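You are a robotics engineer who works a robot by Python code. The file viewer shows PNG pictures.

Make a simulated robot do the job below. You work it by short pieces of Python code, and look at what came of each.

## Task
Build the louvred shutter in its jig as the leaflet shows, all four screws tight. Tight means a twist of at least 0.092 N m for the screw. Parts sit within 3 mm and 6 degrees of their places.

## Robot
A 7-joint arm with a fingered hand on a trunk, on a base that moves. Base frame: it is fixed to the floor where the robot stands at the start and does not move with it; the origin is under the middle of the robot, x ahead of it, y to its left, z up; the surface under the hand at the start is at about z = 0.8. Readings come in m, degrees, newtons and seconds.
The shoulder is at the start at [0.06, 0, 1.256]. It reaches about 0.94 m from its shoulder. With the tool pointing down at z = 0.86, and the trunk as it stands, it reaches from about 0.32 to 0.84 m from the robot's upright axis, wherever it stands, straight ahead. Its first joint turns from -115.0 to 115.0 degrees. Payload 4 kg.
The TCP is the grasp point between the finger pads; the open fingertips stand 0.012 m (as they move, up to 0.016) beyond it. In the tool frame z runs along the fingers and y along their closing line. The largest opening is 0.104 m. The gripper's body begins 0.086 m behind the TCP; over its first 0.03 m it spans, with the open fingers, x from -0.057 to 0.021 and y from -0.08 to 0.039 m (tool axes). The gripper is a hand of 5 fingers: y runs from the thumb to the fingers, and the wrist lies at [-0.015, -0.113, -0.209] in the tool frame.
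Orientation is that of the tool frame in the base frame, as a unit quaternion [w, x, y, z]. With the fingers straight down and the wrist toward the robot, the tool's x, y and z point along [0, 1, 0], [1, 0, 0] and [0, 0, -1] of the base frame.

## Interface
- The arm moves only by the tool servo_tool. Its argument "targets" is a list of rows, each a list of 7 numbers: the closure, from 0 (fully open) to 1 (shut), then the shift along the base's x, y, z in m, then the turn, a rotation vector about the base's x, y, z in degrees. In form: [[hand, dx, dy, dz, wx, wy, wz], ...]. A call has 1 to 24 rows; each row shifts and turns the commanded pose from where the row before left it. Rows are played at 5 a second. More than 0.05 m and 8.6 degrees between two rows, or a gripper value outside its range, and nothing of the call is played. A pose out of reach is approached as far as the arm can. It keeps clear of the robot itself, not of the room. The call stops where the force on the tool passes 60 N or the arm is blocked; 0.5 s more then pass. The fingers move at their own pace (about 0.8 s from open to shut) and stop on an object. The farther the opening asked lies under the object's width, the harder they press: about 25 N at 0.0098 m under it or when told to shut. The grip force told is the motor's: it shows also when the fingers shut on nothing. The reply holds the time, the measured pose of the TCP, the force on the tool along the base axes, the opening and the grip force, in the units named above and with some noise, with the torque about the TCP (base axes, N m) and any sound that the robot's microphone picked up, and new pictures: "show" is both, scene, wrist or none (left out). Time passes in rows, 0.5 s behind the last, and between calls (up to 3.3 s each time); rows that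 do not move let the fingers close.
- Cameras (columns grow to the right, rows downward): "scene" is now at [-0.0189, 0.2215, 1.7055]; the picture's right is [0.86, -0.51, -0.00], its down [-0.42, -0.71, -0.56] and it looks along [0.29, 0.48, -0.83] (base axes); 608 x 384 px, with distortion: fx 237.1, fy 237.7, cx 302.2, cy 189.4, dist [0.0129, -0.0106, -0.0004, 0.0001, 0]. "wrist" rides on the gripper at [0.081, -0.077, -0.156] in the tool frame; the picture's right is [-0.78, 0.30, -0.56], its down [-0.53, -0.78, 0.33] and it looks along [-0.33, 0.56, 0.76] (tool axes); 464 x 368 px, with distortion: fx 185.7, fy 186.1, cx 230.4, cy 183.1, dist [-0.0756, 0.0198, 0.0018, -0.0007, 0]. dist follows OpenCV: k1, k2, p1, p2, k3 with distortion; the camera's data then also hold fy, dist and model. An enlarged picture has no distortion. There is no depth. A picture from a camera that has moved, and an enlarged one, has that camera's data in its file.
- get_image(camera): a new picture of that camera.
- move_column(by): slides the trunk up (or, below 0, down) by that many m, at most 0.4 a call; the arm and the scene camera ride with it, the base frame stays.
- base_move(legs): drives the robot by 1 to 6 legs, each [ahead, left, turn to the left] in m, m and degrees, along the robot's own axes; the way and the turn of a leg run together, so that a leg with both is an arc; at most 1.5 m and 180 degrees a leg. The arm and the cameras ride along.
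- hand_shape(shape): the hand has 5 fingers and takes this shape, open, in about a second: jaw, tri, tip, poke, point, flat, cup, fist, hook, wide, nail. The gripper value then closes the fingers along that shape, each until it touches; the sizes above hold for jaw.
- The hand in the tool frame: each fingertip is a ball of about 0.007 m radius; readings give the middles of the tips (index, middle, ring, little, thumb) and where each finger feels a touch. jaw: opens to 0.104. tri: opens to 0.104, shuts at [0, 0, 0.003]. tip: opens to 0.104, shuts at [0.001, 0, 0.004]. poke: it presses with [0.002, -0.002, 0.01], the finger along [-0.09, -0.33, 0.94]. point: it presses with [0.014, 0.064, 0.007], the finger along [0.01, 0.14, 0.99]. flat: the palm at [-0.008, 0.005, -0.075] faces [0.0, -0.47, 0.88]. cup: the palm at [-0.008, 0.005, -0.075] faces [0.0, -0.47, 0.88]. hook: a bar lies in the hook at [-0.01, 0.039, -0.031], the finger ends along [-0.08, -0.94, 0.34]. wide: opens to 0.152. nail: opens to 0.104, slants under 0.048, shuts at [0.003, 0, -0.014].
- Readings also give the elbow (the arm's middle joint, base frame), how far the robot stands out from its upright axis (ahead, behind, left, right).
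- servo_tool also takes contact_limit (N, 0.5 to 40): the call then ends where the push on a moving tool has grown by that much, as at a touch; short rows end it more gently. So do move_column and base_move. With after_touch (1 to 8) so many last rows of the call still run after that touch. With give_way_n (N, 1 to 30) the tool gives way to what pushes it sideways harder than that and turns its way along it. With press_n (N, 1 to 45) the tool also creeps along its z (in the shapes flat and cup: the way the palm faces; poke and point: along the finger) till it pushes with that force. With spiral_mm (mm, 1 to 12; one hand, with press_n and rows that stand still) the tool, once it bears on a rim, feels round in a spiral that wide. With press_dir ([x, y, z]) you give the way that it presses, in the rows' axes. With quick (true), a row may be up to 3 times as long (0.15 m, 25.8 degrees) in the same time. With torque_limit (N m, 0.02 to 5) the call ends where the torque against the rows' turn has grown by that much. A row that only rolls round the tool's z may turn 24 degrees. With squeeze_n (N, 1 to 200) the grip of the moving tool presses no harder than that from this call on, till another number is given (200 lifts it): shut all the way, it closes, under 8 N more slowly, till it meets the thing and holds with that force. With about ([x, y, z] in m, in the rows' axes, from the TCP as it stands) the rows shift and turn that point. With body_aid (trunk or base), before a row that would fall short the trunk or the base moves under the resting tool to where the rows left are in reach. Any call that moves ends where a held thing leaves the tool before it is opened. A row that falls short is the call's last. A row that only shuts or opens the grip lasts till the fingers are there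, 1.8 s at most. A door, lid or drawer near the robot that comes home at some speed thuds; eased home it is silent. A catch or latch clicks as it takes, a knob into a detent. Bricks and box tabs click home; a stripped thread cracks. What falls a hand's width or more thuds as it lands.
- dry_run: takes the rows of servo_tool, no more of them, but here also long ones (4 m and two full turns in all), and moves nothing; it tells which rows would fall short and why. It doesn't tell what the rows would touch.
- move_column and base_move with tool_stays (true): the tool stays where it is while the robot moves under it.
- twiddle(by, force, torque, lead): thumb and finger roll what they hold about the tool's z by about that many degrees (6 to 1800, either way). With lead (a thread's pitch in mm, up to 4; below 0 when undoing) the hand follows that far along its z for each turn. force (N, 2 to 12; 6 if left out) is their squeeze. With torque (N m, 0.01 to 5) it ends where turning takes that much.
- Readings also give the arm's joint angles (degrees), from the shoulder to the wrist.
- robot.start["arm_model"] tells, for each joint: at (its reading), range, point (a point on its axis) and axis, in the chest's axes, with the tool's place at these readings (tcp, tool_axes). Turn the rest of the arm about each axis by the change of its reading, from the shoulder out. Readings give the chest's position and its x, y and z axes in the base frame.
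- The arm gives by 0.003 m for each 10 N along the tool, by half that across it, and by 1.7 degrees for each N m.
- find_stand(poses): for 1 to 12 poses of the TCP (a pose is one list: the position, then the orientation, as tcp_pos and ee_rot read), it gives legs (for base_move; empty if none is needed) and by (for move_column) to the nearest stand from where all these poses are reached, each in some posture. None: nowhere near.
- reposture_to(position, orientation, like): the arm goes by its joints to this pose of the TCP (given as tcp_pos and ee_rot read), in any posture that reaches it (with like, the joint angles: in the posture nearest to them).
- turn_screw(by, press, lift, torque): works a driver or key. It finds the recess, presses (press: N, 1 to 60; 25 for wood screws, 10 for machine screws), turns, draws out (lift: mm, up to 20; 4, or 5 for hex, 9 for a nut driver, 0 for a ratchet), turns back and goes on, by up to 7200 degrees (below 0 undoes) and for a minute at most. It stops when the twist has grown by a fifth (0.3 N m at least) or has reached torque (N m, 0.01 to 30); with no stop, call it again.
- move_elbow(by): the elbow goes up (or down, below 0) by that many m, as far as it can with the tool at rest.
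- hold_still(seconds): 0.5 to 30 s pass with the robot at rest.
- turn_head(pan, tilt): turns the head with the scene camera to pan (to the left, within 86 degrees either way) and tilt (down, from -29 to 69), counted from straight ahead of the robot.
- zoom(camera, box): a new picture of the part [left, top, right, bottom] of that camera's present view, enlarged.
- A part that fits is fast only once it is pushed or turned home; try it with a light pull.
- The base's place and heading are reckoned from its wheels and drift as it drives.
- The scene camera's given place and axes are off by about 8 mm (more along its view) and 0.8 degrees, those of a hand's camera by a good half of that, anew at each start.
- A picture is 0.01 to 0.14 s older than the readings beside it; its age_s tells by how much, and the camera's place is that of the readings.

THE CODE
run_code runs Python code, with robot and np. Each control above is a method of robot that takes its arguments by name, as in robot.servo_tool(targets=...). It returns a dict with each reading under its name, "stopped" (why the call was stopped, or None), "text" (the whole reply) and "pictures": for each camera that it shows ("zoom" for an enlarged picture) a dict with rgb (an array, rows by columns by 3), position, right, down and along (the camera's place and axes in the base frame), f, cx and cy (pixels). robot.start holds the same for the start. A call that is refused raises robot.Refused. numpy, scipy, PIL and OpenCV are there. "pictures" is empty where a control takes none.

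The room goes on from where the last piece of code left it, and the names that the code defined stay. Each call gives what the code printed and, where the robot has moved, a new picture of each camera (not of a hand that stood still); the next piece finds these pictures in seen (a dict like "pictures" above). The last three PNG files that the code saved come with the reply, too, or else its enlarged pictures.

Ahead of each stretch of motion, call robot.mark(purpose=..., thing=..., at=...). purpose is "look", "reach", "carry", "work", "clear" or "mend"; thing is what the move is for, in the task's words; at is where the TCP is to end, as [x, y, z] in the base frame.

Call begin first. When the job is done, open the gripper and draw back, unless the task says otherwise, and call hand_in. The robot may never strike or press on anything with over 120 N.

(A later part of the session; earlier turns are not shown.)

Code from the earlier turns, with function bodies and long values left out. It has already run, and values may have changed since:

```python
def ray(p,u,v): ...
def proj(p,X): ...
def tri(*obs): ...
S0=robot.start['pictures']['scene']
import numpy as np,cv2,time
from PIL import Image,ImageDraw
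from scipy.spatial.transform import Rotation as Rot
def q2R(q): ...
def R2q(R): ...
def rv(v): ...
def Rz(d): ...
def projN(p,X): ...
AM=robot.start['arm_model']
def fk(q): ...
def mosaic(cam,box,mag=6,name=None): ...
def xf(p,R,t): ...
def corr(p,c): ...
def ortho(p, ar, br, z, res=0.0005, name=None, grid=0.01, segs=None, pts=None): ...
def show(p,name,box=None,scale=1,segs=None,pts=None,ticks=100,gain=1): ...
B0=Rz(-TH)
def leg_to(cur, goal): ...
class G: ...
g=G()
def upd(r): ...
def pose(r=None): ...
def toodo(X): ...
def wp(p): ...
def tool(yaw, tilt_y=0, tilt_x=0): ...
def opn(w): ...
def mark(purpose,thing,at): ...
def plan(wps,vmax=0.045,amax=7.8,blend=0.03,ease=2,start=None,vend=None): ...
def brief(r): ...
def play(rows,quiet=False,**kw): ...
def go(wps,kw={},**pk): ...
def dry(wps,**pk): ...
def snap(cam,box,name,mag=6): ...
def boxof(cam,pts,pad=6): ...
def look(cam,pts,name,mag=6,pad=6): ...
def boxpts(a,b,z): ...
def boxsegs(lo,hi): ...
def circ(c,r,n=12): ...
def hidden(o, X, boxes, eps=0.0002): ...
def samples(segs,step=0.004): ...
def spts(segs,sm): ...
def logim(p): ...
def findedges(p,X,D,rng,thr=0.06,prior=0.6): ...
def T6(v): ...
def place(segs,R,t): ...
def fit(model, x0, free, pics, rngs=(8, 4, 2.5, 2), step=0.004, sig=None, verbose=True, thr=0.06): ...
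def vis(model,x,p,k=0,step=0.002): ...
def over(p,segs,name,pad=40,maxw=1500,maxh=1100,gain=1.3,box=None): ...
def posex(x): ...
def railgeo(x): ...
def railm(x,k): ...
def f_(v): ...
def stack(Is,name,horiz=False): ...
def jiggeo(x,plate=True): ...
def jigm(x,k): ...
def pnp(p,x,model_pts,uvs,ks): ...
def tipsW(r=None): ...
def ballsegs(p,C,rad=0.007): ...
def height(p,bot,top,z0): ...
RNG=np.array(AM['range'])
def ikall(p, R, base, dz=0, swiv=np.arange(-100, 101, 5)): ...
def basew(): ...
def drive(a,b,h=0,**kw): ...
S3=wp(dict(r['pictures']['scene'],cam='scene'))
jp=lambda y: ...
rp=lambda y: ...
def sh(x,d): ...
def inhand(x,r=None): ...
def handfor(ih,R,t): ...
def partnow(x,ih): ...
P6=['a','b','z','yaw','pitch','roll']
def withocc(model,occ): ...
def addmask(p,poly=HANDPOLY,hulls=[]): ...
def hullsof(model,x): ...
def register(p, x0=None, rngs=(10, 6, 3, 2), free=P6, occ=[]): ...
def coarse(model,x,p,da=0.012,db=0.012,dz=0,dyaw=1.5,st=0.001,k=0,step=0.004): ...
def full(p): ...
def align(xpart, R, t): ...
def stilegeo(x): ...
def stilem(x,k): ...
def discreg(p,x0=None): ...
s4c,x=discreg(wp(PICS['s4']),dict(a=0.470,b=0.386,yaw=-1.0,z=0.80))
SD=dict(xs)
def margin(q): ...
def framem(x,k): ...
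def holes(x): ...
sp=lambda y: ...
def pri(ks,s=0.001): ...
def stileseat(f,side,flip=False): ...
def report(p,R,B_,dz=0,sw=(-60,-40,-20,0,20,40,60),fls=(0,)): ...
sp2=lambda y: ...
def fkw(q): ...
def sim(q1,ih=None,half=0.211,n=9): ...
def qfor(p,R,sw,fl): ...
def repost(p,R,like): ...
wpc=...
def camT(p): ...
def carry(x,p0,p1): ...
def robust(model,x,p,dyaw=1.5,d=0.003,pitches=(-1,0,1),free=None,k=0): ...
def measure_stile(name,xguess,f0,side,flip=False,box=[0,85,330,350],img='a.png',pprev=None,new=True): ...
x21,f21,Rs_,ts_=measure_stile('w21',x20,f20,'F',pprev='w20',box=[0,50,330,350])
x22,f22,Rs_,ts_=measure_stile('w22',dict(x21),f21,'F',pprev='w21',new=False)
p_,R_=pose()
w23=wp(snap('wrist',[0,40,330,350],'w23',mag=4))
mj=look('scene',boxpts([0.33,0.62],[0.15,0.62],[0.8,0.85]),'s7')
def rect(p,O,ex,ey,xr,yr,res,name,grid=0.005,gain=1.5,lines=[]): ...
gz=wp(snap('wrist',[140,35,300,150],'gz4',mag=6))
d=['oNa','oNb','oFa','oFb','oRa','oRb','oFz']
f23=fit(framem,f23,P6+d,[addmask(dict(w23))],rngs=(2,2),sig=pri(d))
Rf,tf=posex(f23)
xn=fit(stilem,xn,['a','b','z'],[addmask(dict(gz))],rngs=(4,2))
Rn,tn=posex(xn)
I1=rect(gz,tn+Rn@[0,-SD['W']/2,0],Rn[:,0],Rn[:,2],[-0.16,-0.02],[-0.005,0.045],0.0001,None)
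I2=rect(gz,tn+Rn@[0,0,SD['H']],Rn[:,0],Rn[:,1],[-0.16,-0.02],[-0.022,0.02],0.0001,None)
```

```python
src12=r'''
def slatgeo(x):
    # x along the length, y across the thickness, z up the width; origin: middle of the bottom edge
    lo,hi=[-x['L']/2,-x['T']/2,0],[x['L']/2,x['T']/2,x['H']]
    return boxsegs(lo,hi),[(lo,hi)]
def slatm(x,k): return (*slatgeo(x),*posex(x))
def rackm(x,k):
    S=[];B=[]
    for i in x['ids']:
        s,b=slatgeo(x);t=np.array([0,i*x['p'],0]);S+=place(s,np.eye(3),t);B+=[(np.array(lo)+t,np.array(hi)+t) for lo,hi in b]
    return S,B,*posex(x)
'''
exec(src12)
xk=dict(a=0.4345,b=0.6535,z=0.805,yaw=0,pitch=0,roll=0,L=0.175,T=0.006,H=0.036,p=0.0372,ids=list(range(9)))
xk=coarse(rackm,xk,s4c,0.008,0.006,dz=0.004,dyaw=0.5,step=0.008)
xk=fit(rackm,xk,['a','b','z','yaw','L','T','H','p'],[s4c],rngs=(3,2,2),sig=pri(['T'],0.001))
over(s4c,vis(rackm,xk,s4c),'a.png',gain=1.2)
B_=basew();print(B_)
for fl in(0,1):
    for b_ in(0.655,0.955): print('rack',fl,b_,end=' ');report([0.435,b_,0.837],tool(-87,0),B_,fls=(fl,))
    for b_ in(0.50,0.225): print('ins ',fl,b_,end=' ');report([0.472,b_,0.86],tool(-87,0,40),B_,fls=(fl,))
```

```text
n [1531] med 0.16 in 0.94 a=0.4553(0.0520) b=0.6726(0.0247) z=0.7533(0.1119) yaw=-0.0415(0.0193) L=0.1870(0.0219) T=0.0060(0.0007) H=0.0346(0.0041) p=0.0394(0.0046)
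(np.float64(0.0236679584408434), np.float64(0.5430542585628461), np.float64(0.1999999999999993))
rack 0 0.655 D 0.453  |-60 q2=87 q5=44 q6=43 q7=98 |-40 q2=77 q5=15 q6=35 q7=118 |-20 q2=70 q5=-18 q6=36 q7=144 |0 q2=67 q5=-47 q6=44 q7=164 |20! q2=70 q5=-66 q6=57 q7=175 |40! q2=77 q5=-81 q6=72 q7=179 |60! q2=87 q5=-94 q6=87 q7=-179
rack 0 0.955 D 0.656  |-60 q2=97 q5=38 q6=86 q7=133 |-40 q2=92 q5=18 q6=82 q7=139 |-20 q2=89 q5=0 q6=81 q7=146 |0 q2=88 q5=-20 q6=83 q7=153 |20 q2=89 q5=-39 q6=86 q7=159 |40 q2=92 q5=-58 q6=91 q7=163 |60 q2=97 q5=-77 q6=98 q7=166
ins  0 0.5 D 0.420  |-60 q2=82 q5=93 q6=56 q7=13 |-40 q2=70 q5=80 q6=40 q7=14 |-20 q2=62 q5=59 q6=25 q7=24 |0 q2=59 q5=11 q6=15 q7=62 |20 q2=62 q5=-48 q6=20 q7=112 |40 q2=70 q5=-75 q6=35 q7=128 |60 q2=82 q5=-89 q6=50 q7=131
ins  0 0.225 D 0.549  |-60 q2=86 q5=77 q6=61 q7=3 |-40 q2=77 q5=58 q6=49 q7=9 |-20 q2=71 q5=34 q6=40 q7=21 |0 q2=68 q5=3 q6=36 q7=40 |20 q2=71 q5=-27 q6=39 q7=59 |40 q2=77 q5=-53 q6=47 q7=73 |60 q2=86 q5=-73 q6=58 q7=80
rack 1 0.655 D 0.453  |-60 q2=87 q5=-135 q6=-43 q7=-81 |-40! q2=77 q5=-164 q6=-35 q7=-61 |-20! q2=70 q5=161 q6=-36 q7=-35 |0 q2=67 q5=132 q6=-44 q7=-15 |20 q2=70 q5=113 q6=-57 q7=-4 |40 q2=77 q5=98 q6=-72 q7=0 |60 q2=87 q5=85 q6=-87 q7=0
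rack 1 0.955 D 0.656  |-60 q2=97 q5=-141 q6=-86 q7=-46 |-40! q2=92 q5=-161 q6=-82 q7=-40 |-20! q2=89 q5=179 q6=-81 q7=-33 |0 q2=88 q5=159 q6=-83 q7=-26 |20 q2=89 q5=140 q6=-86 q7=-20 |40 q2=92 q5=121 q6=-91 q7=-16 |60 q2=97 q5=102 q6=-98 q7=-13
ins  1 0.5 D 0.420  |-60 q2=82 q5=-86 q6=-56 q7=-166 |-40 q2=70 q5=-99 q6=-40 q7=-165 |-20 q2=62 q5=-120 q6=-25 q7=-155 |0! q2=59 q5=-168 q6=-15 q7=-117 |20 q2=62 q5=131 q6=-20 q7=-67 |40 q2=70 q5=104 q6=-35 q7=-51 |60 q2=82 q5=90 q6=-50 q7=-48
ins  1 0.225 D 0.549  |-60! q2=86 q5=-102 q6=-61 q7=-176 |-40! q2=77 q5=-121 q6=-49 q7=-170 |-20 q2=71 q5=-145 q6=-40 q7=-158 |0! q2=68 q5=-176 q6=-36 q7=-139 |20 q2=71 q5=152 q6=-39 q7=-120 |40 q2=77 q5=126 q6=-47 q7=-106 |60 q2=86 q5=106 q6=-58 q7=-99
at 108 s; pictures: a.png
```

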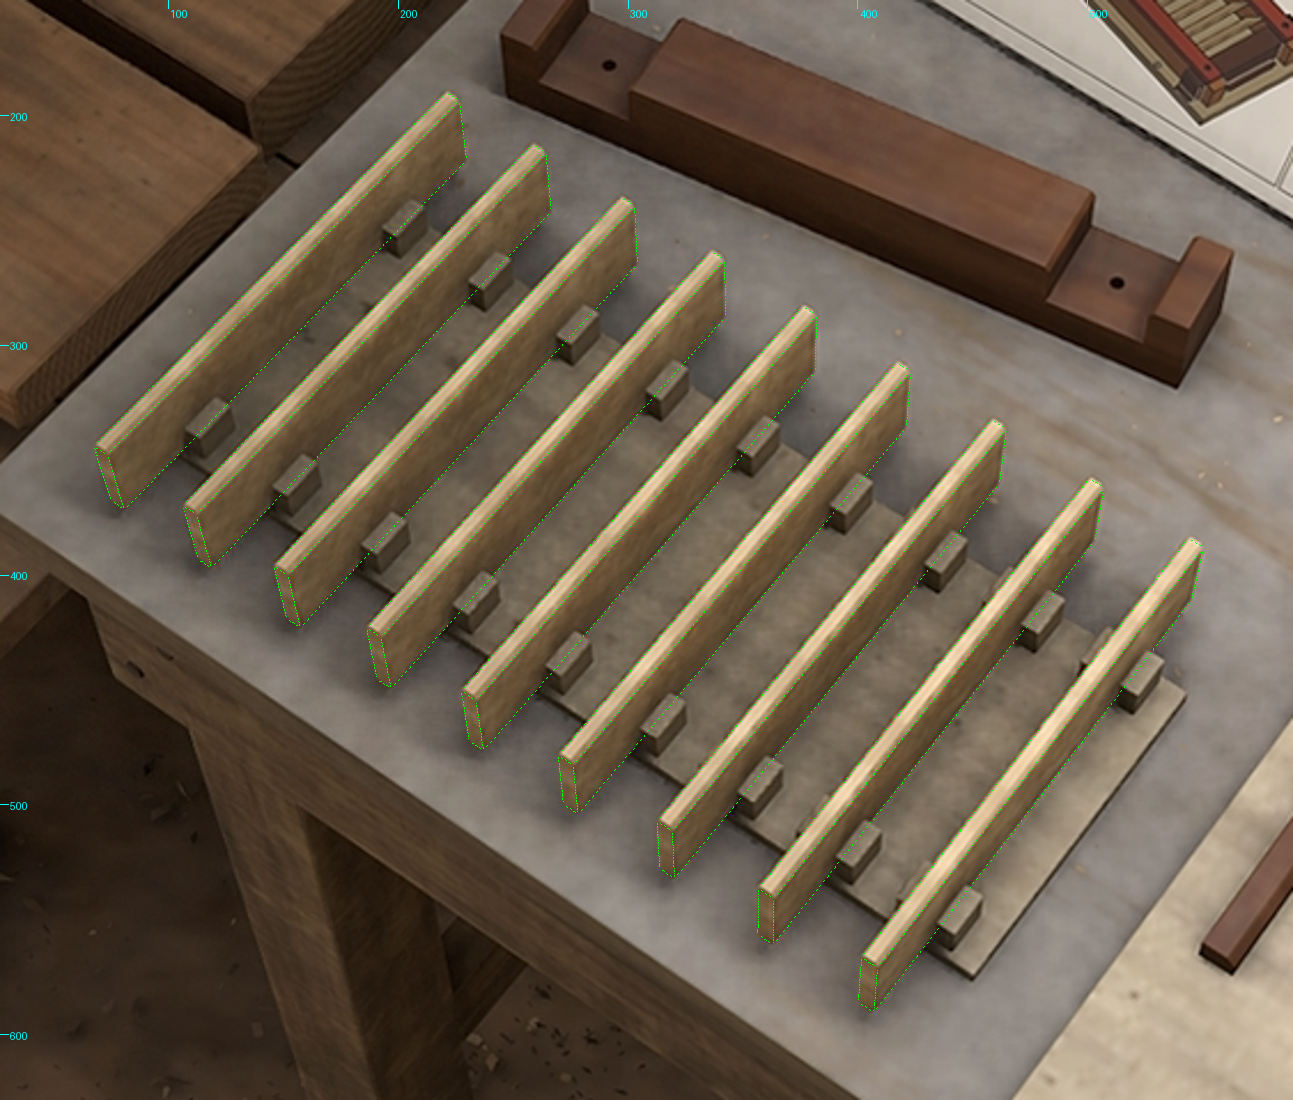

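```python
src13=r'''
def fkJ(q):
    R=np.eye(3);t=np.zeros(3);pts=[];axs=[]
    for i in range(7):
        P=np.array(AM['point'][i]);ax=np.array(AM['axis'][i]);ax=ax/np.linalg.norm(ax)
        pts.append(R@P+t);axs.append(R@ax);Ri=rv(ax*(q[i]-AM['at'][i]));t=t+R@(P-Ri@P);R=R@Ri
    p=R@np.array(AM['tcp'])+t;pts=np.array(pts);axs=np.array(axs)
    return p,R@np.array(AM['tool_axes']).T,np.r_[np.cross(axs,p-pts).T,axs.T],pts
def swivel(pts):
    S,E,Wr=pts[1],pts[3],pts[5];u=(Wr-S)/np.linalg.norm(Wr-S);up=np.array([0,0,1.])-u*u[2];up/=np.linalg.norm(up);return np.degrees(np.arctan2((E-S)@np.cross(u,up),(E-S)@up))
def simik(q0,poses,B_,cz=1.2556,Wt=np.ones(7),every=3,sub=6,pr=True):
    Rb=Rz(B_[2]);o=np.array([B_[0],B_[1],cz]);q=np.array(q0,float);p0,R0,_,_=fkJ(q);out=[]
    for n,(p,R) in enumerate(poses):
        p1=Rb.T@(p-o);R1=Rb.T@R;dr=Rot.from_matrix(R1@R0.T).as_rotvec()
        for s in (np.arange(sub)+1)/sub:
            pt=p0+(p1-p0)*s;Rt=Rot.from_rotvec(dr*s).as_matrix()@R0
            for it in range(2):
                pc,Rc,J,pts=fkJ(q);e=np.r_[pt-pc,Rot.from_matrix(Rt@Rc.T).as_rotvec()];w=np.array(Wt,float)
                for _ in range(3):
                    dq=np.degrees(w*(J.T@np.linalg.solve((J*w)@J.T+1e-5*np.eye(6),e)));bad=((q+dq>RNG[:,1])|(q+dq<RNG[:,0]))&(w>0)
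                    if not bad.any(): break
                    w[bad]=0
                q=np.clip(q+dq,RNG[:,0],RNG[:,1])
        p0,R0=p1,R1;err=np.linalg.norm(e[:3])*1000+np.degrees(np.linalg.norm(e[3:]));out.append((q.copy(),swivel(pts),err,pts@Rb.T+o))
        if pr and (n%every==0 or n==len(poses)-1): print(n,q.round(0),'sw %.0f err %.1f'%(swivel(pts),err))
    return out
'''
exec(src13)
def test(q0,wps,B_,blend=0.03):
    p,R,_,_=fkJ(q0);Rb=Rz(B_[2]);st=(Rb@p+[B_[0],B_[1],1.2556],Rb@R);plan(wps(st),start=st,blend=blend);o=simik(q0,g.poses,B_,pr=False);return o[-1][0].round(0),round(o[-1][1])
print(test([-37.9,24.9,4.7,126.3,-91.5,25.5,126.5],lambda s:[([0.56,-0.8,0.97],tool(-90,15))],(0.018,-0.5,0.2)),'real [23.9,51.9,-0.9,97.7,-88.1,27.1,151.4]')
print(test([75.1,63.3,49.4,117.2,-126.7,7.1,74.9],lambda s:wpc[:-1],B_,0.02),'real [-12.5,88.6,-52.6,53.8,-146.5,-87.9,-25.0]')
print(test([-32.2,93.1,57.8,80.7,-131.9,67.1,135],lambda s:[(s[0]+[0,0,0.075],),([0.47,0.10,0.95],tool(2.5,13)),([0.54,-0.21,0.95],),([0.785,-0.232,0.92],),([0.8,-0.232,0.889],)],(0.028,-0.147,0.2),0.05),'real [16.3,81.1,4.4,47.7,-134.7,-25.2,127.8]')
print(test([43.5,94.8,52.9,110.7,-131.4,91.1,172],lambda s:[(s[0]+[0,0,0.075],),([0.563,0.774,0.93],tool(8,13)),([0.584,0.844,0.88],)],(0.021,0.2716,0.2),0.04),'real [-31.7,98.7,70.1,40.0,-118.2,48.5,88.1]')
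print(test([16.1,90.1,4.2,39.7,-132.5,-25.0,125.0],lambda s:[(s[0]+[0,0,0.05],),(s[0]+[-0.02,0,0.235],),([0.57,-0.24,1.063],),([0.495,-0.27,0.96],)],(0.028,-0.147,0.2),0.04),'real [74.7,62.9,48.8,117.0,-126.3,6.3,75.0]')
Sn=wp(dict(seen['scene'],cam='scene'));S0w=xf(S0,B0,0)
print('shelf corners',tri((S3,237/2.5,442/2.5),(Sn,163,238),(S0w,50/3,500/3)),tri((S3,723/2.5,88/2.5),(Sn,352,60),(S0w,685/3,140/3)),tri((S3,432/2.5,222/2.5),(Sn,243,128),(S0w,315/3,272/3)))
```

```text
(array([ 17.,  53.,  -9.,  97., -82.,  22., 150.]), -7) real [23.9,51.9,-0.9,97.7,-88.1,27.1,151.4]
(array([  -6.,   84.,  -35.,   51., -164.,  -85.,  -17.]), -36) real [-12.5,88.6,-52.6,53.8,-146.5,-87.9,-25.0]
(array([  19.,   82.,   12.,   47., -149.,  -23.,  136.]), 13) real [16.3,81.1,4.4,47.7,-134.7,-25.2,127.8]
(array([ -32.,  100.,   72.,   38., -119.,   48.,   87.]), 76) real [-31.7,98.7,70.1,40.0,-118.2,48.5,88.1]
(array([  76.,   64.,   50.,  117., -121.,    8.,   69.]), 46) real [74.7,62.9,48.8,117.0,-126.3,6.3,75.0]
shelf corners (array([-0.0147,  1.0754,  1.2085]), [np.float64(0.006528371637483462), np.float64(0.006124099553790513), np.float64(0.009090473276361217)]) (array([0.7628, 1.046 , 1.2212]), [np.float64(0.005165776002457382), np.float64(0.005389270292382177), np.float64(0.0029379189667003763)]) (array([0.2904, 1.1063, 1.259 ]), [np.float64(0.004682913304382589), np.float64(0.008912833727664559), np.float64(0.0065329324191524835)])
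at 108 s; pictures: none, as the robot has not moved
```

```python
xk=fit(rackm,dict(xk,a=0.432,b=0.661,z=0.805,L=0.177,T=0.0057,H=0.033,p=0.0373),['a','b','yaw','L','T','H','p'],[s4c],rngs=(3,2,2))
q0=g.last['joint angles'];p_,R_=pose();cz=g.last['chest position'][2]
rack1=np.array([0.432,0.661,0.88])
def tryp(wps,name,q0=q0,start=None):
    plan(wps,start=start);o=simik(q0,g.poses,basew(),cz,pr=False)
    print(name,len(o),'maxerr %.1f'%max(x[2] for x in o),'minmargin %.0f'%min(margin(x[0]) for x in o),o[-1][0].round(0),round(o[-1][1]));return o
up=p_+[0,0,0.07]
tryp([(up,),([0.5,0.5,0.93],tool(225,5)),(rack1,tool(273))],'ccw')
for mid in([0.5,0.42,0.95],[0.45,0.35,0.95],[0.5,0.3,0.95],[0.45,0.5,0.95],[0.55,0.45,1.0],[0.42,0.42,0.95]):
    tryp([(up,),(np.array(mid)*0.5+up*0.5,tool(90,8)),(mid,tool(0,0)),(rack1,tool(-87))],'cw %s'%mid)
```

```text
n [1473] med 0.16 in 0.93 a=0.4313(0.0001) b=0.6612(0.0000) yaw=-0.0397(0.0196) L=0.1769(0.0002) T=0.0057(0.0000) H=0.0328(0.0001) p=0.0372(0.0000)
ccw 16 maxerr 0.1 minmargin 12 [ -72.   77.  -45.  102. -152.  -41.  -72.] -48
cw [0.5, 0.42, 0.95] 39 maxerr 0.1 minmargin 14 [-71.  76. -44. 102.  26.  40. 109.] -47
cw [0.45, 0.35, 0.95] 39 maxerr 0.2 minmargin 14 [-74.  79. -48. 102.  33.  42. 104.] -52
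cw [0.5, 0.3, 0.95] 39 maxerr 0.2 minmargin 12 [-71.  76. -44. 102.  26.  40. 109.] -47
cw [0.45, 0.5, 0.95] 39 maxerr 0.1 minmargin 15 [-74.  79. -48. 102.  33.  42. 104.] -52
cw [0.55, 0.45, 1.0] 39 maxerr 0.1 minmargin 12 [-63.  70. -33. 102.   6.  38. 125.] -34
cw [0.42, 0.42, 0.95] 39 maxerr 0.2 minmargin 16 [-76.  82. -51. 102.  38.  44. 100.] -56
at 108 s; pictures: none, as the robot has not moved
```

```python
def cycles(q,start):
    for i in range(9):
        pr_=np.array([0.432,0.661+0.0372*i,0.837]);Rr_=tool(-87);pi_=np.array([0.472,0.380-0.1374+0.032*(8-i),0.843]);Ri=tool(-87,0,40);d=Ri[:,2]
        plan([(pr_,Rr_),(pr_+[0,0,0.06],),(pi_-d*0.07+[0,0.02,0.01],Ri),(pi_-d*0.04,),(pi_,)],start=start);o=simik(q,g.poses,basew(),cz,pr=False);q=o[-1][0]
        nx=pr_+[0,0.0372,0.04];plan([(pi_-d*0.04,),(pi_+[0,0.05,0.07],),(nx,Rr_)],start=(pi_,Ri));o2=simik(q,g.poses,basew(),cz,pr=False)
        print(i,'ins',q.round(0),round(o[-1][1]),'rack',o2[-1][0].round(0),round(o2[-1][1]),'minmargin %.0f'%min(margin(x[0]) for x in o+o2),'err %.1f'%max(x[2] for x in o+o2),'elbow',o2[-1][3][3].round(2));q=o2[-1][0];start=(nx,Rr_)
print('flipped');cycles([-72,77,-45,102,-152,-41,-72],(rack1,tool(-87)))
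print('unflipped');cycles([-71,76,-44,102,26,40,109],(rack1,tool(-87)))
```

```text
flipped
0 ins [   9.   64.   -6.  104. -148.  -15. -135.] -5 rack [ -74.   78.  -44.   98. -154.  -46.  -68.] -47 minmargin 10 err 0.3 elbow [0.18 0.87 1.34]
1 ins [  14.   64.   -5.  102. -152.  -16. -136.] -5 rack [ -75.   78.  -44.   93. -155.  -50.  -63.] -46 minmargin 9 err 0.3 elbow [0.17 0.87 1.34]
2 ins [  18.   65.   -5.  100. -155.  -18. -138.] -5 rack [ -76.   78.  -43.   87. -157.  -55.  -59.] -45 minmargin 7 err 0.2 elbow [0.16 0.87 1.33]
3 ins [  22.   65.   -6.   98. -157.  -20. -139.] -5 rack [ -76.   79.  -42.   81. -158.  -60.  -56.] -44 minmargin 5 err 0.1 elbow [0.16 0.88 1.33]
4 ins [  26.   66.   -6.   95. -160.  -22. -140.] -5 rack [ -76.   81.  -41.   74. -159.  -66.  -52.] -43 minmargin 3 err 0.1 elbow [0.16 0.88 1.32]
5 ins [  30.   67.   -6.   91. -162.  -25. -141.] -6 rack [ -76.   83.  -40.   65. -160.  -71.  -49.] -42 minmargin 1 err 0.1 elbow [0.17 0.88 1.31]
6 ins [  33.   68.   -6.   87. -163.  -28. -143.] -6 rack [ -74.   85.  -40.   56. -160.  -77.  -46.] -42 minmargin 0 err 0.1 elbow [0.17 0.88 1.29]
7 ins [  35.   70.   -7.   83. -163.  -31. -146.] -7 rack [ -73.   89.  -40.   44. -159.  -84.  -43.] -42 minmargin 0 err 0.2 elbow [0.19 0.88 1.27]
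8 ins [  38.   72.   -8.   78. -163.  -34. -148.] -8 rack [ -69.   95.  -40.   28. -159.  -93.  -39.] -42 minmargin 0 err 0.2 elbow [0.21 0.87 1.24]
unflipped
0 ins [ 10.  64.  -5. 104.  28.  15.  48.] -4 rack [-73.  77. -43.  98.  24.  45. 114.] -46 minmargin 38 err 0.3 elbow [0.18 0.87 1.34]
1 ins [ 15.  64.  -4. 102.  25.  16.  46.] -4 rack [-74.  77. -42.  93.  23.  50. 118.] -45 minmargin 38 err 0.3 elbow [0.17 0.87 1.34]
2 ins [ 19.  65.  -4. 100.  23.  18.  45.] -4 rack [-75.  78. -42.  87.  22.  55. 122.] -44 minmargin 37 err 0.2 elbow [0.17 0.87 1.34]
3 ins [23. 65. -4. 98. 20. 20. 43.] -4 rack [-76.  79. -41.  81.  21.  60. 125.] -43 minmargin 36 err 0.1 elbow [0.17 0.87 1.33]
4 ins [27. 66. -4. 95. 18. 22. 42.] -4 rack [-76.  80. -40.  74.  20.  65. 129.] -42 minmargin 36 err 0.1 elbow [0.17 0.88 1.32]
5 ins [30. 67. -4. 91. 16. 25. 40.] -4 rack [-75.  82. -39.  65.  19.  71. 132.] -41 minmargin 36 err 0.1 elbow [0.17 0.88 1.31]
6 ins [34. 68. -4. 87. 14. 27. 39.] -4 rack [-74.  85. -38.  56.  18.  77. 135.] -40 minmargin 37 err 0.1 elbow [0.18 0.88 1.3 ]
7 ins [37. 70. -4. 83. 12. 30. 38.] -4 rack [-72.  88. -38.  44.  18.  84. 138.] -39 minmargin 31 err 0.2 elbow [0.19 0.87 1.27]
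8 ins [40. 71. -4. 78. 11. 34. 36.] -4 rack [-68.  94. -37.  28.  18.  93. 142.] -38 minmargin 22 err 0.2 elbow [0.21 0.87 1.24]
at 108 s; pictures: none, as the robot has not moved
```

```python
p_,R_=pose()
mark('clear','stile',p_+[0,0,0.06])
r=play([[opn(0.052),0,0,0.0005,0,0,0]],quiet=True)
mark('reach','slat',[0.432,0.661,0.837])
r=go([(p_+[0,0,0.055],),([0.52,0.40,0.92],tool(100,0),opn(0.04))])
w24=wp(snap('wrist',[150,0,464,200],'w24',mag=3));show(w24,'a.png',scale=1.3,gain=2.2)
w25=wp(snap('wrist',[40,60,330,368],'w25',mag=4));show(w25,'b.png',scale=0.85,gain=1.2)
```

```text
t 113.0 p [0.5199 0.4    0.9189] y [-0.169  0.986 -0.003] z [-0.004 -0.003 -1.   ] F [-0.2 -0.8 -0.8] M [-0.01  0.04 -0.01] open 0.0402 grip 0.1 q [-1.1, 78.5, -49.5, 77.8, -104.7, -90.4, 12.7] | stop: None | joints allow a turn about the tool's z of: [320.0, -220.0]
at 113 s; pictures: scene, wrist, a.png, b.png
```

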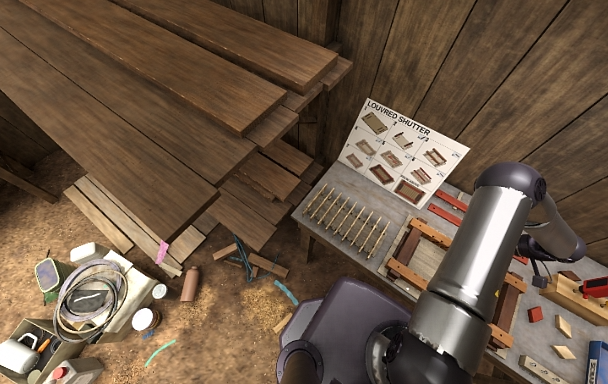

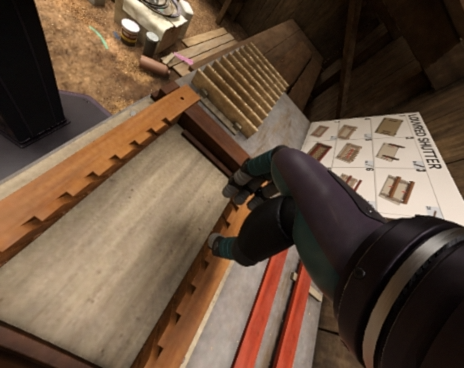

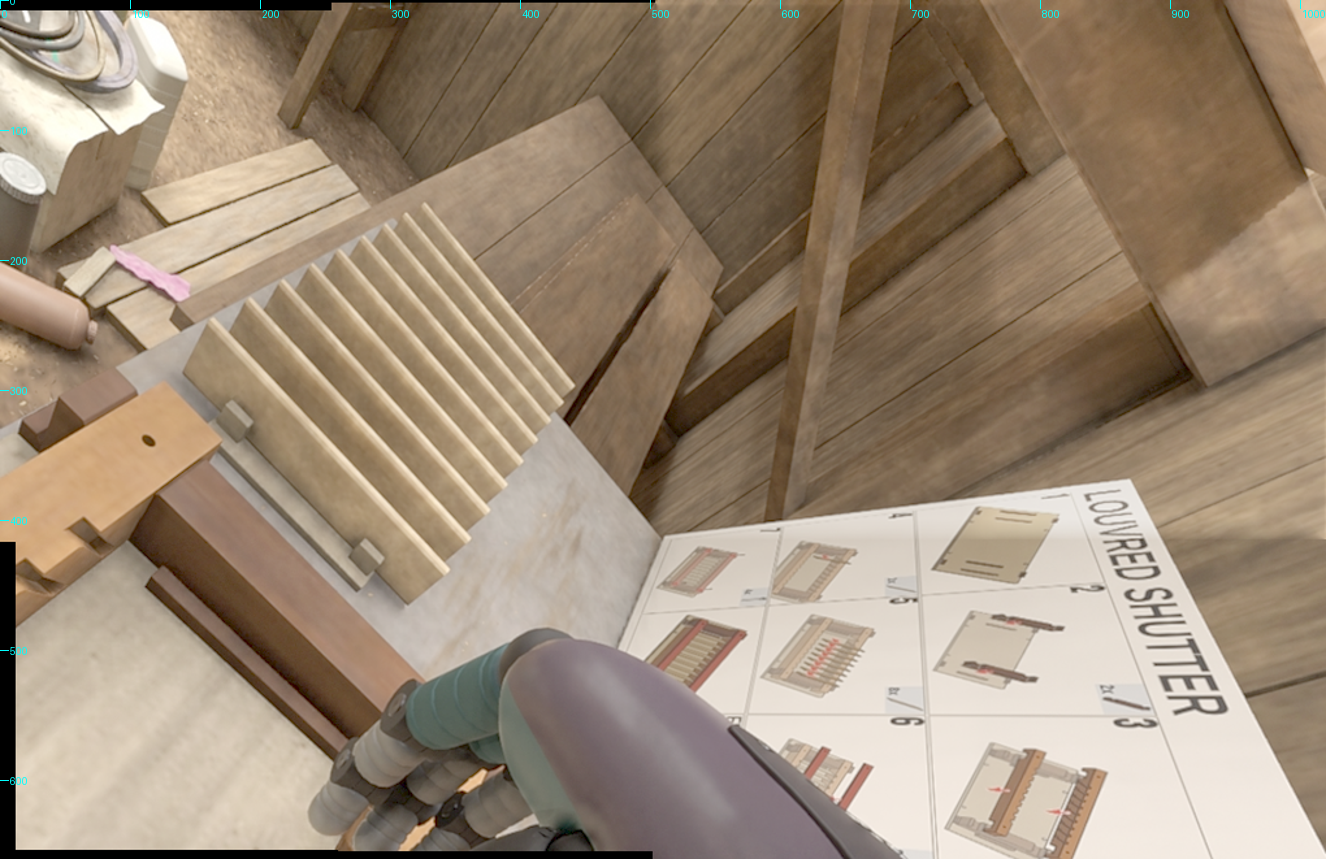

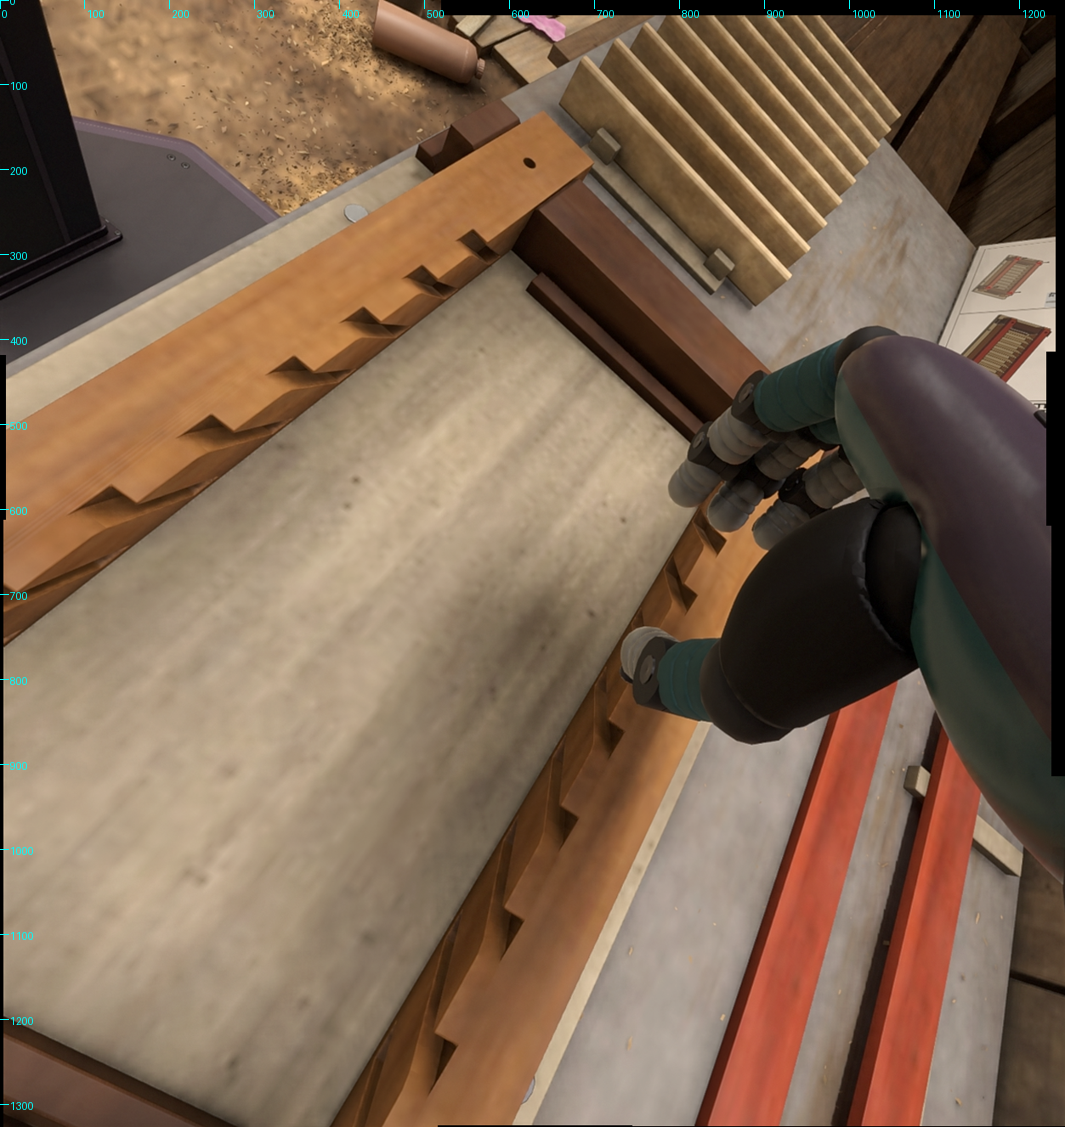

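```python
def line3(pA,a1,a2,pB,b1,b2):
    o,d1=ray(pB,*b1);_,d2=ray(pB,*b2);n=np.cross(d1,d2);out=[]
    for uv in(a1,a2):
        oo,d=ray(pA,*uv);out.append(oo+d*((o-oo)@n)/(d@n))
    return np.array(out)
show(S0,'a.png',[0,20,260,190],5.5,gain=2.2,ticks=20)
for uv in[(1207,386),(982,0),(1310,175),(1222,0),(790,515),(890,0),(765,520),(835,0)]:
    o,d=ray(w24,uv[0]/1.3,uv[1]/1.3);print(uv,[(o+d*(b-o[1])/d[1]).round(3) for b in(1.05,1.10,1.2)])
```

```text
(1207, 386) [array([0.825, 1.05 , 1.12 ]), array([0.85 , 1.1  , 1.123]), array([0.9  , 1.2  , 1.128])]
(982, 0) [array([0.527, 1.05 , 1.118]), array([0.531, 1.1  , 1.12 ]), array([0.541, 1.2  , 1.125])]
(1310, 175) [array([0.732, 1.05 , 1.19 ]), array([0.751, 1.1  , 1.197]), array([0.788, 1.2  , 1.212])]
(1222, 0) [array([0.617, 1.05 , 1.189]), array([0.628, 1.1  , 1.196]), array([0.649, 1.2  , 1.21 ])]
(790, 515) [array([0.749, 1.05 , 0.881]), array([0.769, 1.1  , 0.868]), array([0.809, 1.2  , 0.84 ])]
(890, 0) [array([0.488, 1.05 , 1.087]), array([0.49 , 1.1  , 1.088]), array([0.494, 1.2  , 1.088])]
(765, 520) [array([0.741, 1.05 , 0.863]), array([0.76 , 1.1  , 0.848]), array([0.798, 1.2  , 0.819])]
(835, 0) [array([0.464, 1.05 , 1.068]), array([0.464, 1.1  , 1.067]), array([0.465, 1.2  , 1.065])]
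at 113 s; pictures: a.png
```

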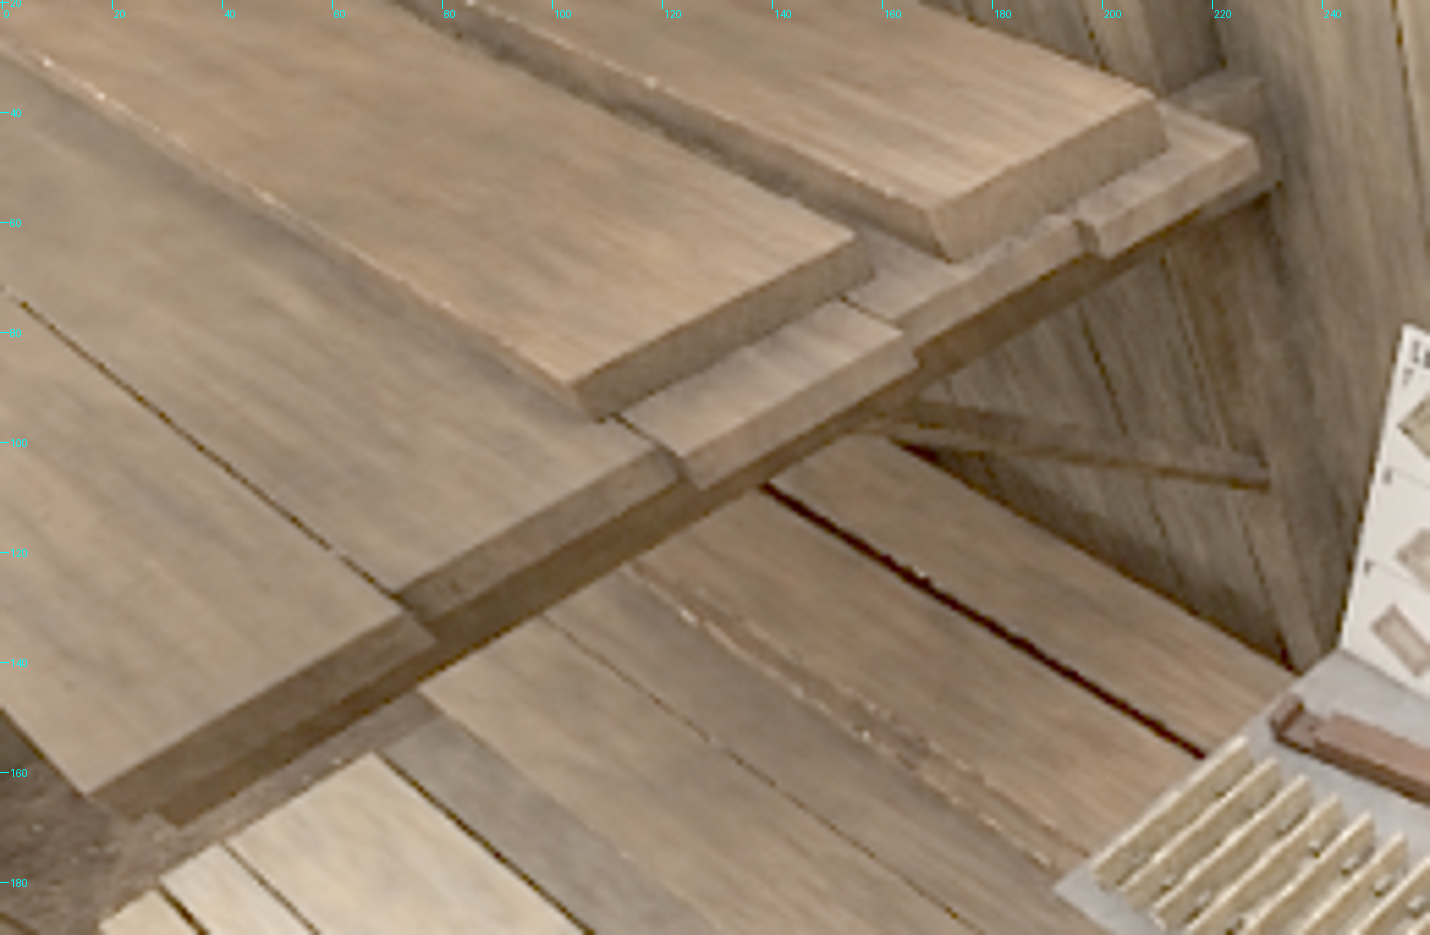

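```python
s_=lambda x,y:(x/5.5,20+y/5.5);k_=lambda x,y:(x/1.3,y/1.3)
print('beam bottom',line3(w24,k_(1207,386),k_(982,0),S0w,s_(180,828),s_(1278,188)))
print('brace top near',line3(w24,k_(790,515),k_(890,0),S0w,s_(925,415),s_(1265,478)))
print('brace low near',line3(w24,k_(765,520),k_(835,0),S0w,s_(860,433),s_(1270,490)))
print('plank bottom',line3(w24,k_(1310,175),k_(1222,0),S0w,s_(1100,258),s_(1262,168)))
```

```text
beam bottom [[0.8724 1.1445 1.1253]
 [0.5367 1.1568 1.1228]]
brace top near [[0.7971 1.171  0.8483]
 [0.4941 1.1949 1.0883]]
brace low near [[0.8056 1.2191 0.813 ]
 [0.4656 1.2562 1.0643]]
plank bottom [[0.7395 1.0693 1.1926]
 [0.622  1.0743 1.192 ]]
at 113 s; pictures: none, as the robot has not moved
```

```python
q0=g.last['joint angles'];cz=g.last['chest position'][2]
rack1=np.array([0.430,0.659,0.868])
wps=[([0.48,0.43,0.945],tool(0,0),opn(0.03)),([0.44,0.60,0.92],tool(-70,0),opn(0.024)),(rack1,tool(-87))]
o=tryp(wps,'cw',q0)
for x in o[::3]: print(x[0].round(0),round(x[1]),x[3][3].round(2))
dry(wps)
```

```text
cw 26 maxerr 0.1 minmargin 23 [-73.  80. -46. 102.  32.  41. 106.] -51
[  -1.   79.  -49.   77. -103.  -90.   15.] -50 [0.43 0.55 1.33]
[ -2.  75. -48.  88. -94. -84.  24.] -48 [0.42 0.55 1.36]
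[ -4.  70. -47. 101. -82. -76.  32.] -46 [0.41 0.56 1.38]
[ -7.  65. -45. 113. -67. -66.  39.] -43 [0.4  0.58 1.41]
[-13.  61. -43. 122. -50. -55.  47.] -39 [0.38 0.61 1.43]
[-27.  59. -39. 129. -23. -39.  55.] -36 [0.35 0.68 1.44]
[-48.  61. -39. 128.   5. -16.  66.] -37 [0.29 0.77 1.43]
[-66.  68. -45. 119.  23.  13.  82.] -45 [0.21 0.84 1.4 ]
[-72.  78. -46. 104.  31.  38. 103.] -50 [0.18 0.87 1.33]
19 every row is in reach
fingertips at the last pose, as now bent (base frame): [[0.131, 0.757, 0.865], [0.116, 0.749, 0.865], [0.102, 0.74, 0.869], [0.09, 0.732, 0.881], [0.1, 0.803, 0.866]]
at 113 s; pictures: scene, wrist
```

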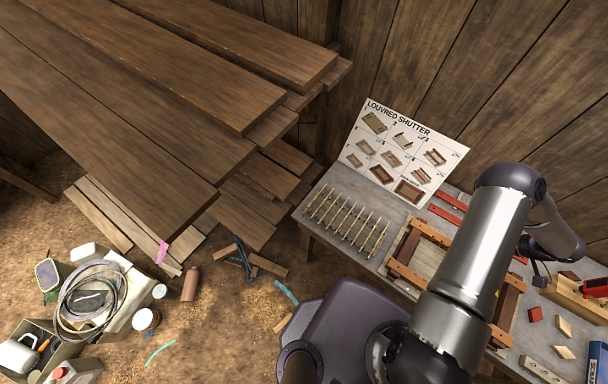

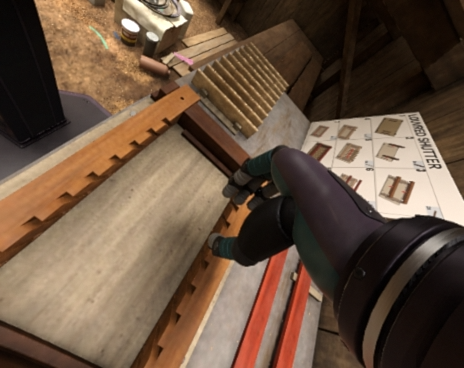

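```python
mark('reach','slat',[0.431,0.660,0.837])
r=go(wps,blend=0.03)
w26=wp(snap('wrist',[60,90,330,368],'w26',mag=4))
A=addmask(dict(w26))
xk2=coarse(rackm,dict(xk,ids=[0,1,2,3]),A,0.008,0.008,dz=0.004,dyaw=0.5);xk2=fit(rackm,xk2,['a','b','z','yaw'],[A],rngs=(4,2))
xk2=fit(rackm,xk2,['a','b','z','yaw','T','H','p'],[A],rngs=(2,2),sig=pri(['T','H','p']))
over(w26,vis(rackm,xk2,w26),'a.png',box=full(w26),gain=1.3);print(g.last['fingertips'])
```

```text
t 119.8 p [0.4274 0.6577 0.8675] y [ 0.054 -0.999  0.006] z [-0.001 -0.006 -1.   ] F [-0.  -0.5 -0.2] M [ 0.01 -0.    0.  ] open 0.0258 grip 0.0 q [-74.2, 78.7, -46.3, 104.2, 32.5, 40.4, 104.7] | stop: None | joints allow a turn about the tool's z of: [120.0, -300.0]
n [506] med 0.39 in 0.79 a=0.4321(0.0000) b=0.6571(0.0000) z=0.8100(0.0001) yaw=-0.2125(0.0137)
n [502] med 0.25 in 0.96 a=0.4322(0.0000) b=0.6568(0.0001) z=0.8094(0.0003) yaw=-0.2340(0.0100) T=0.0060(0.0000) H=0.0326(0.0001) p=0.0373(0.0001)
[[0.0044, 0.0202, 0.0044], [-0.0102, 0.0203, 0.004], [-0.0268, 0.0203, 0.0004], [-0.0421, 0.0227, -0.0124], [-0.0003, -0.0218, 0.0026]]
at 120 s; pictures: scene, wrist, a.png
```

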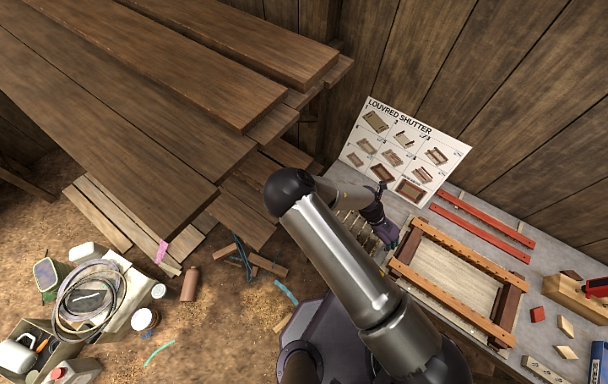

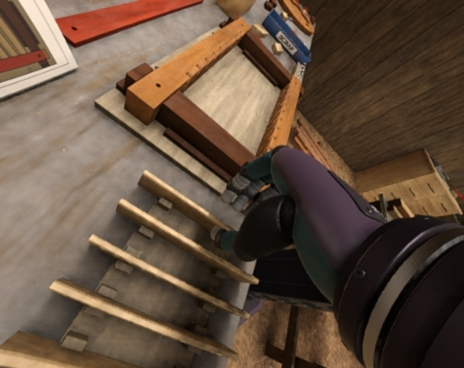

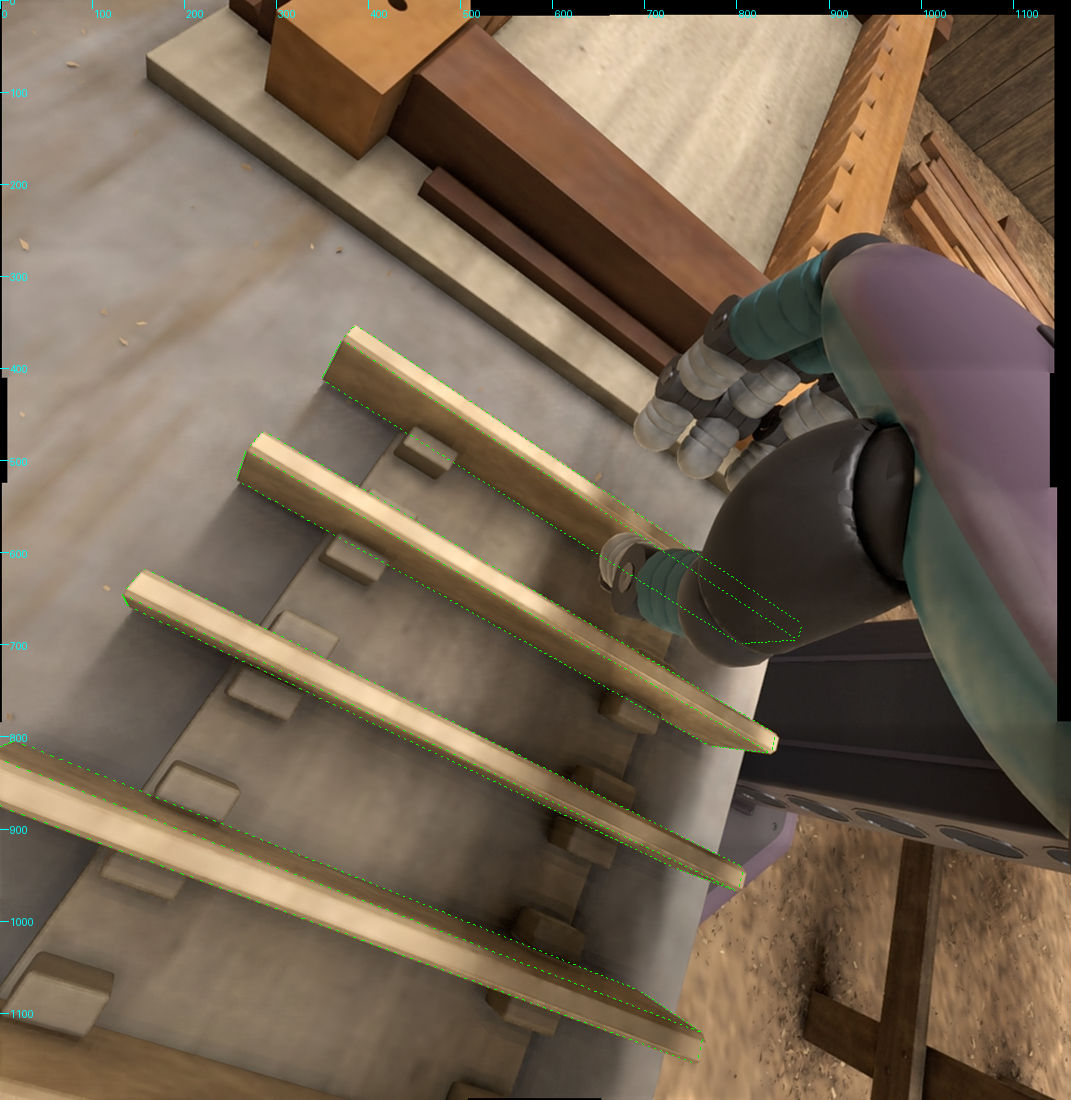

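```python
KD=dict(xk2);ZT=xk2['z']+xk2['H']
cK=np.array([xk2['a']+0.003,xk2['b'],ZT-0.0055]);RK=tool(-90+xk2['yaw']+3,13)
mark('reach','slat',cK)
rows=plan([(cK+[0,0,0.018],RK,opn(0.022))],vmax=0.012,amax=5,ease=1);play(rows,quiet=True)
r=play(plan([(cK,)],start=(cK+[0,0,0.018],RK),vmax=0.005,ease=0),contact_limit=4)
if not r['stopped']:
    r=play([[1,0,0,0,0,0,0]]);print(r['fingertips'])
    p_,R_=pose()
    mark('carry','slat',[0.474,0.50,0.845])
    r=go([(p_+[0,0,0.03],)],vmax=0.012,ease=1)
    w27=wp(snap('wrist',[110,140,330,300],'w27',mag=5));show(w27,'a.png',scale=1.2,gain=1.3)
```

```text
t 122.4 p [0.4364 0.6581 0.8375] y [ 0.049 -0.999 -0.003] z [ 0.219  0.014 -0.976] F [-0.7 -0.3 -0.1] M [ 0.01  0.04 -0.01] open 0.0245 grip 0.0 q [-79.5, 85.3, -44.9, 106.1, 38.6, 28.8, 113.8] | stop: None | joints allow a turn about the tool's z of: [230.0, -70.0]
t 124.2 p [0.4362 0.6568 0.838 ] y [ 0.053 -0.999  0.001] z [ 0.219  0.011 -0.976] F [-0.1 -5.2  0.1] M [-0.11 -0.06  0.17] open 0.0 grip 24.8 q [-79.6, 85.4, -44.9, 106.2, 38.4, 28.7, 113.8] | stop: None | mean force: [1.03, -1.9, 0.45] ; touch: [[0.0056, 0.002, 0.0056], [-0.0115, 0.0009, 0.0043], [-0.027, 0.0003, 0.0011], [-0.043, -0.0026, -0.0111], [-0.0001, -0.0048, 0.0022]] ; joints allow a turn about the tool's z of: [230.0, -70.0]
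[[0.0045, 0.0069, 0.0048], [-0.011, 0.0056, 0.0039], [-0.0266, 0.0052, -0.0002], [-0.0429, 0.0012, -0.0122], [-0.0004, -0.0103, 0.0013]]
t 125.5 p [0.4356 0.6591 0.8659] y [ 0.049 -0.999 -0.001] z [ 0.219  0.012 -0.976] F [ 0.2 -0.4  0.9] M [ 0.02 -0.01  0.02] open 0.0 grip 24.9 q [-80.5, 81.3, -47.1, 109.1, 37.2, 30.0, 112.3] | stop: None | touch: [[0.0059, 0.0028, 0.0048], [-0.0107, -0.0001, 0.0029], [-0.0259, -0.003, -0.0011], -, [0.0014, -0.0038, 0.0013]] ; joints allow a turn about the tool's z of: [230.0, -70.0]
at 125 s; pictures: scene, wrist, a.png
```

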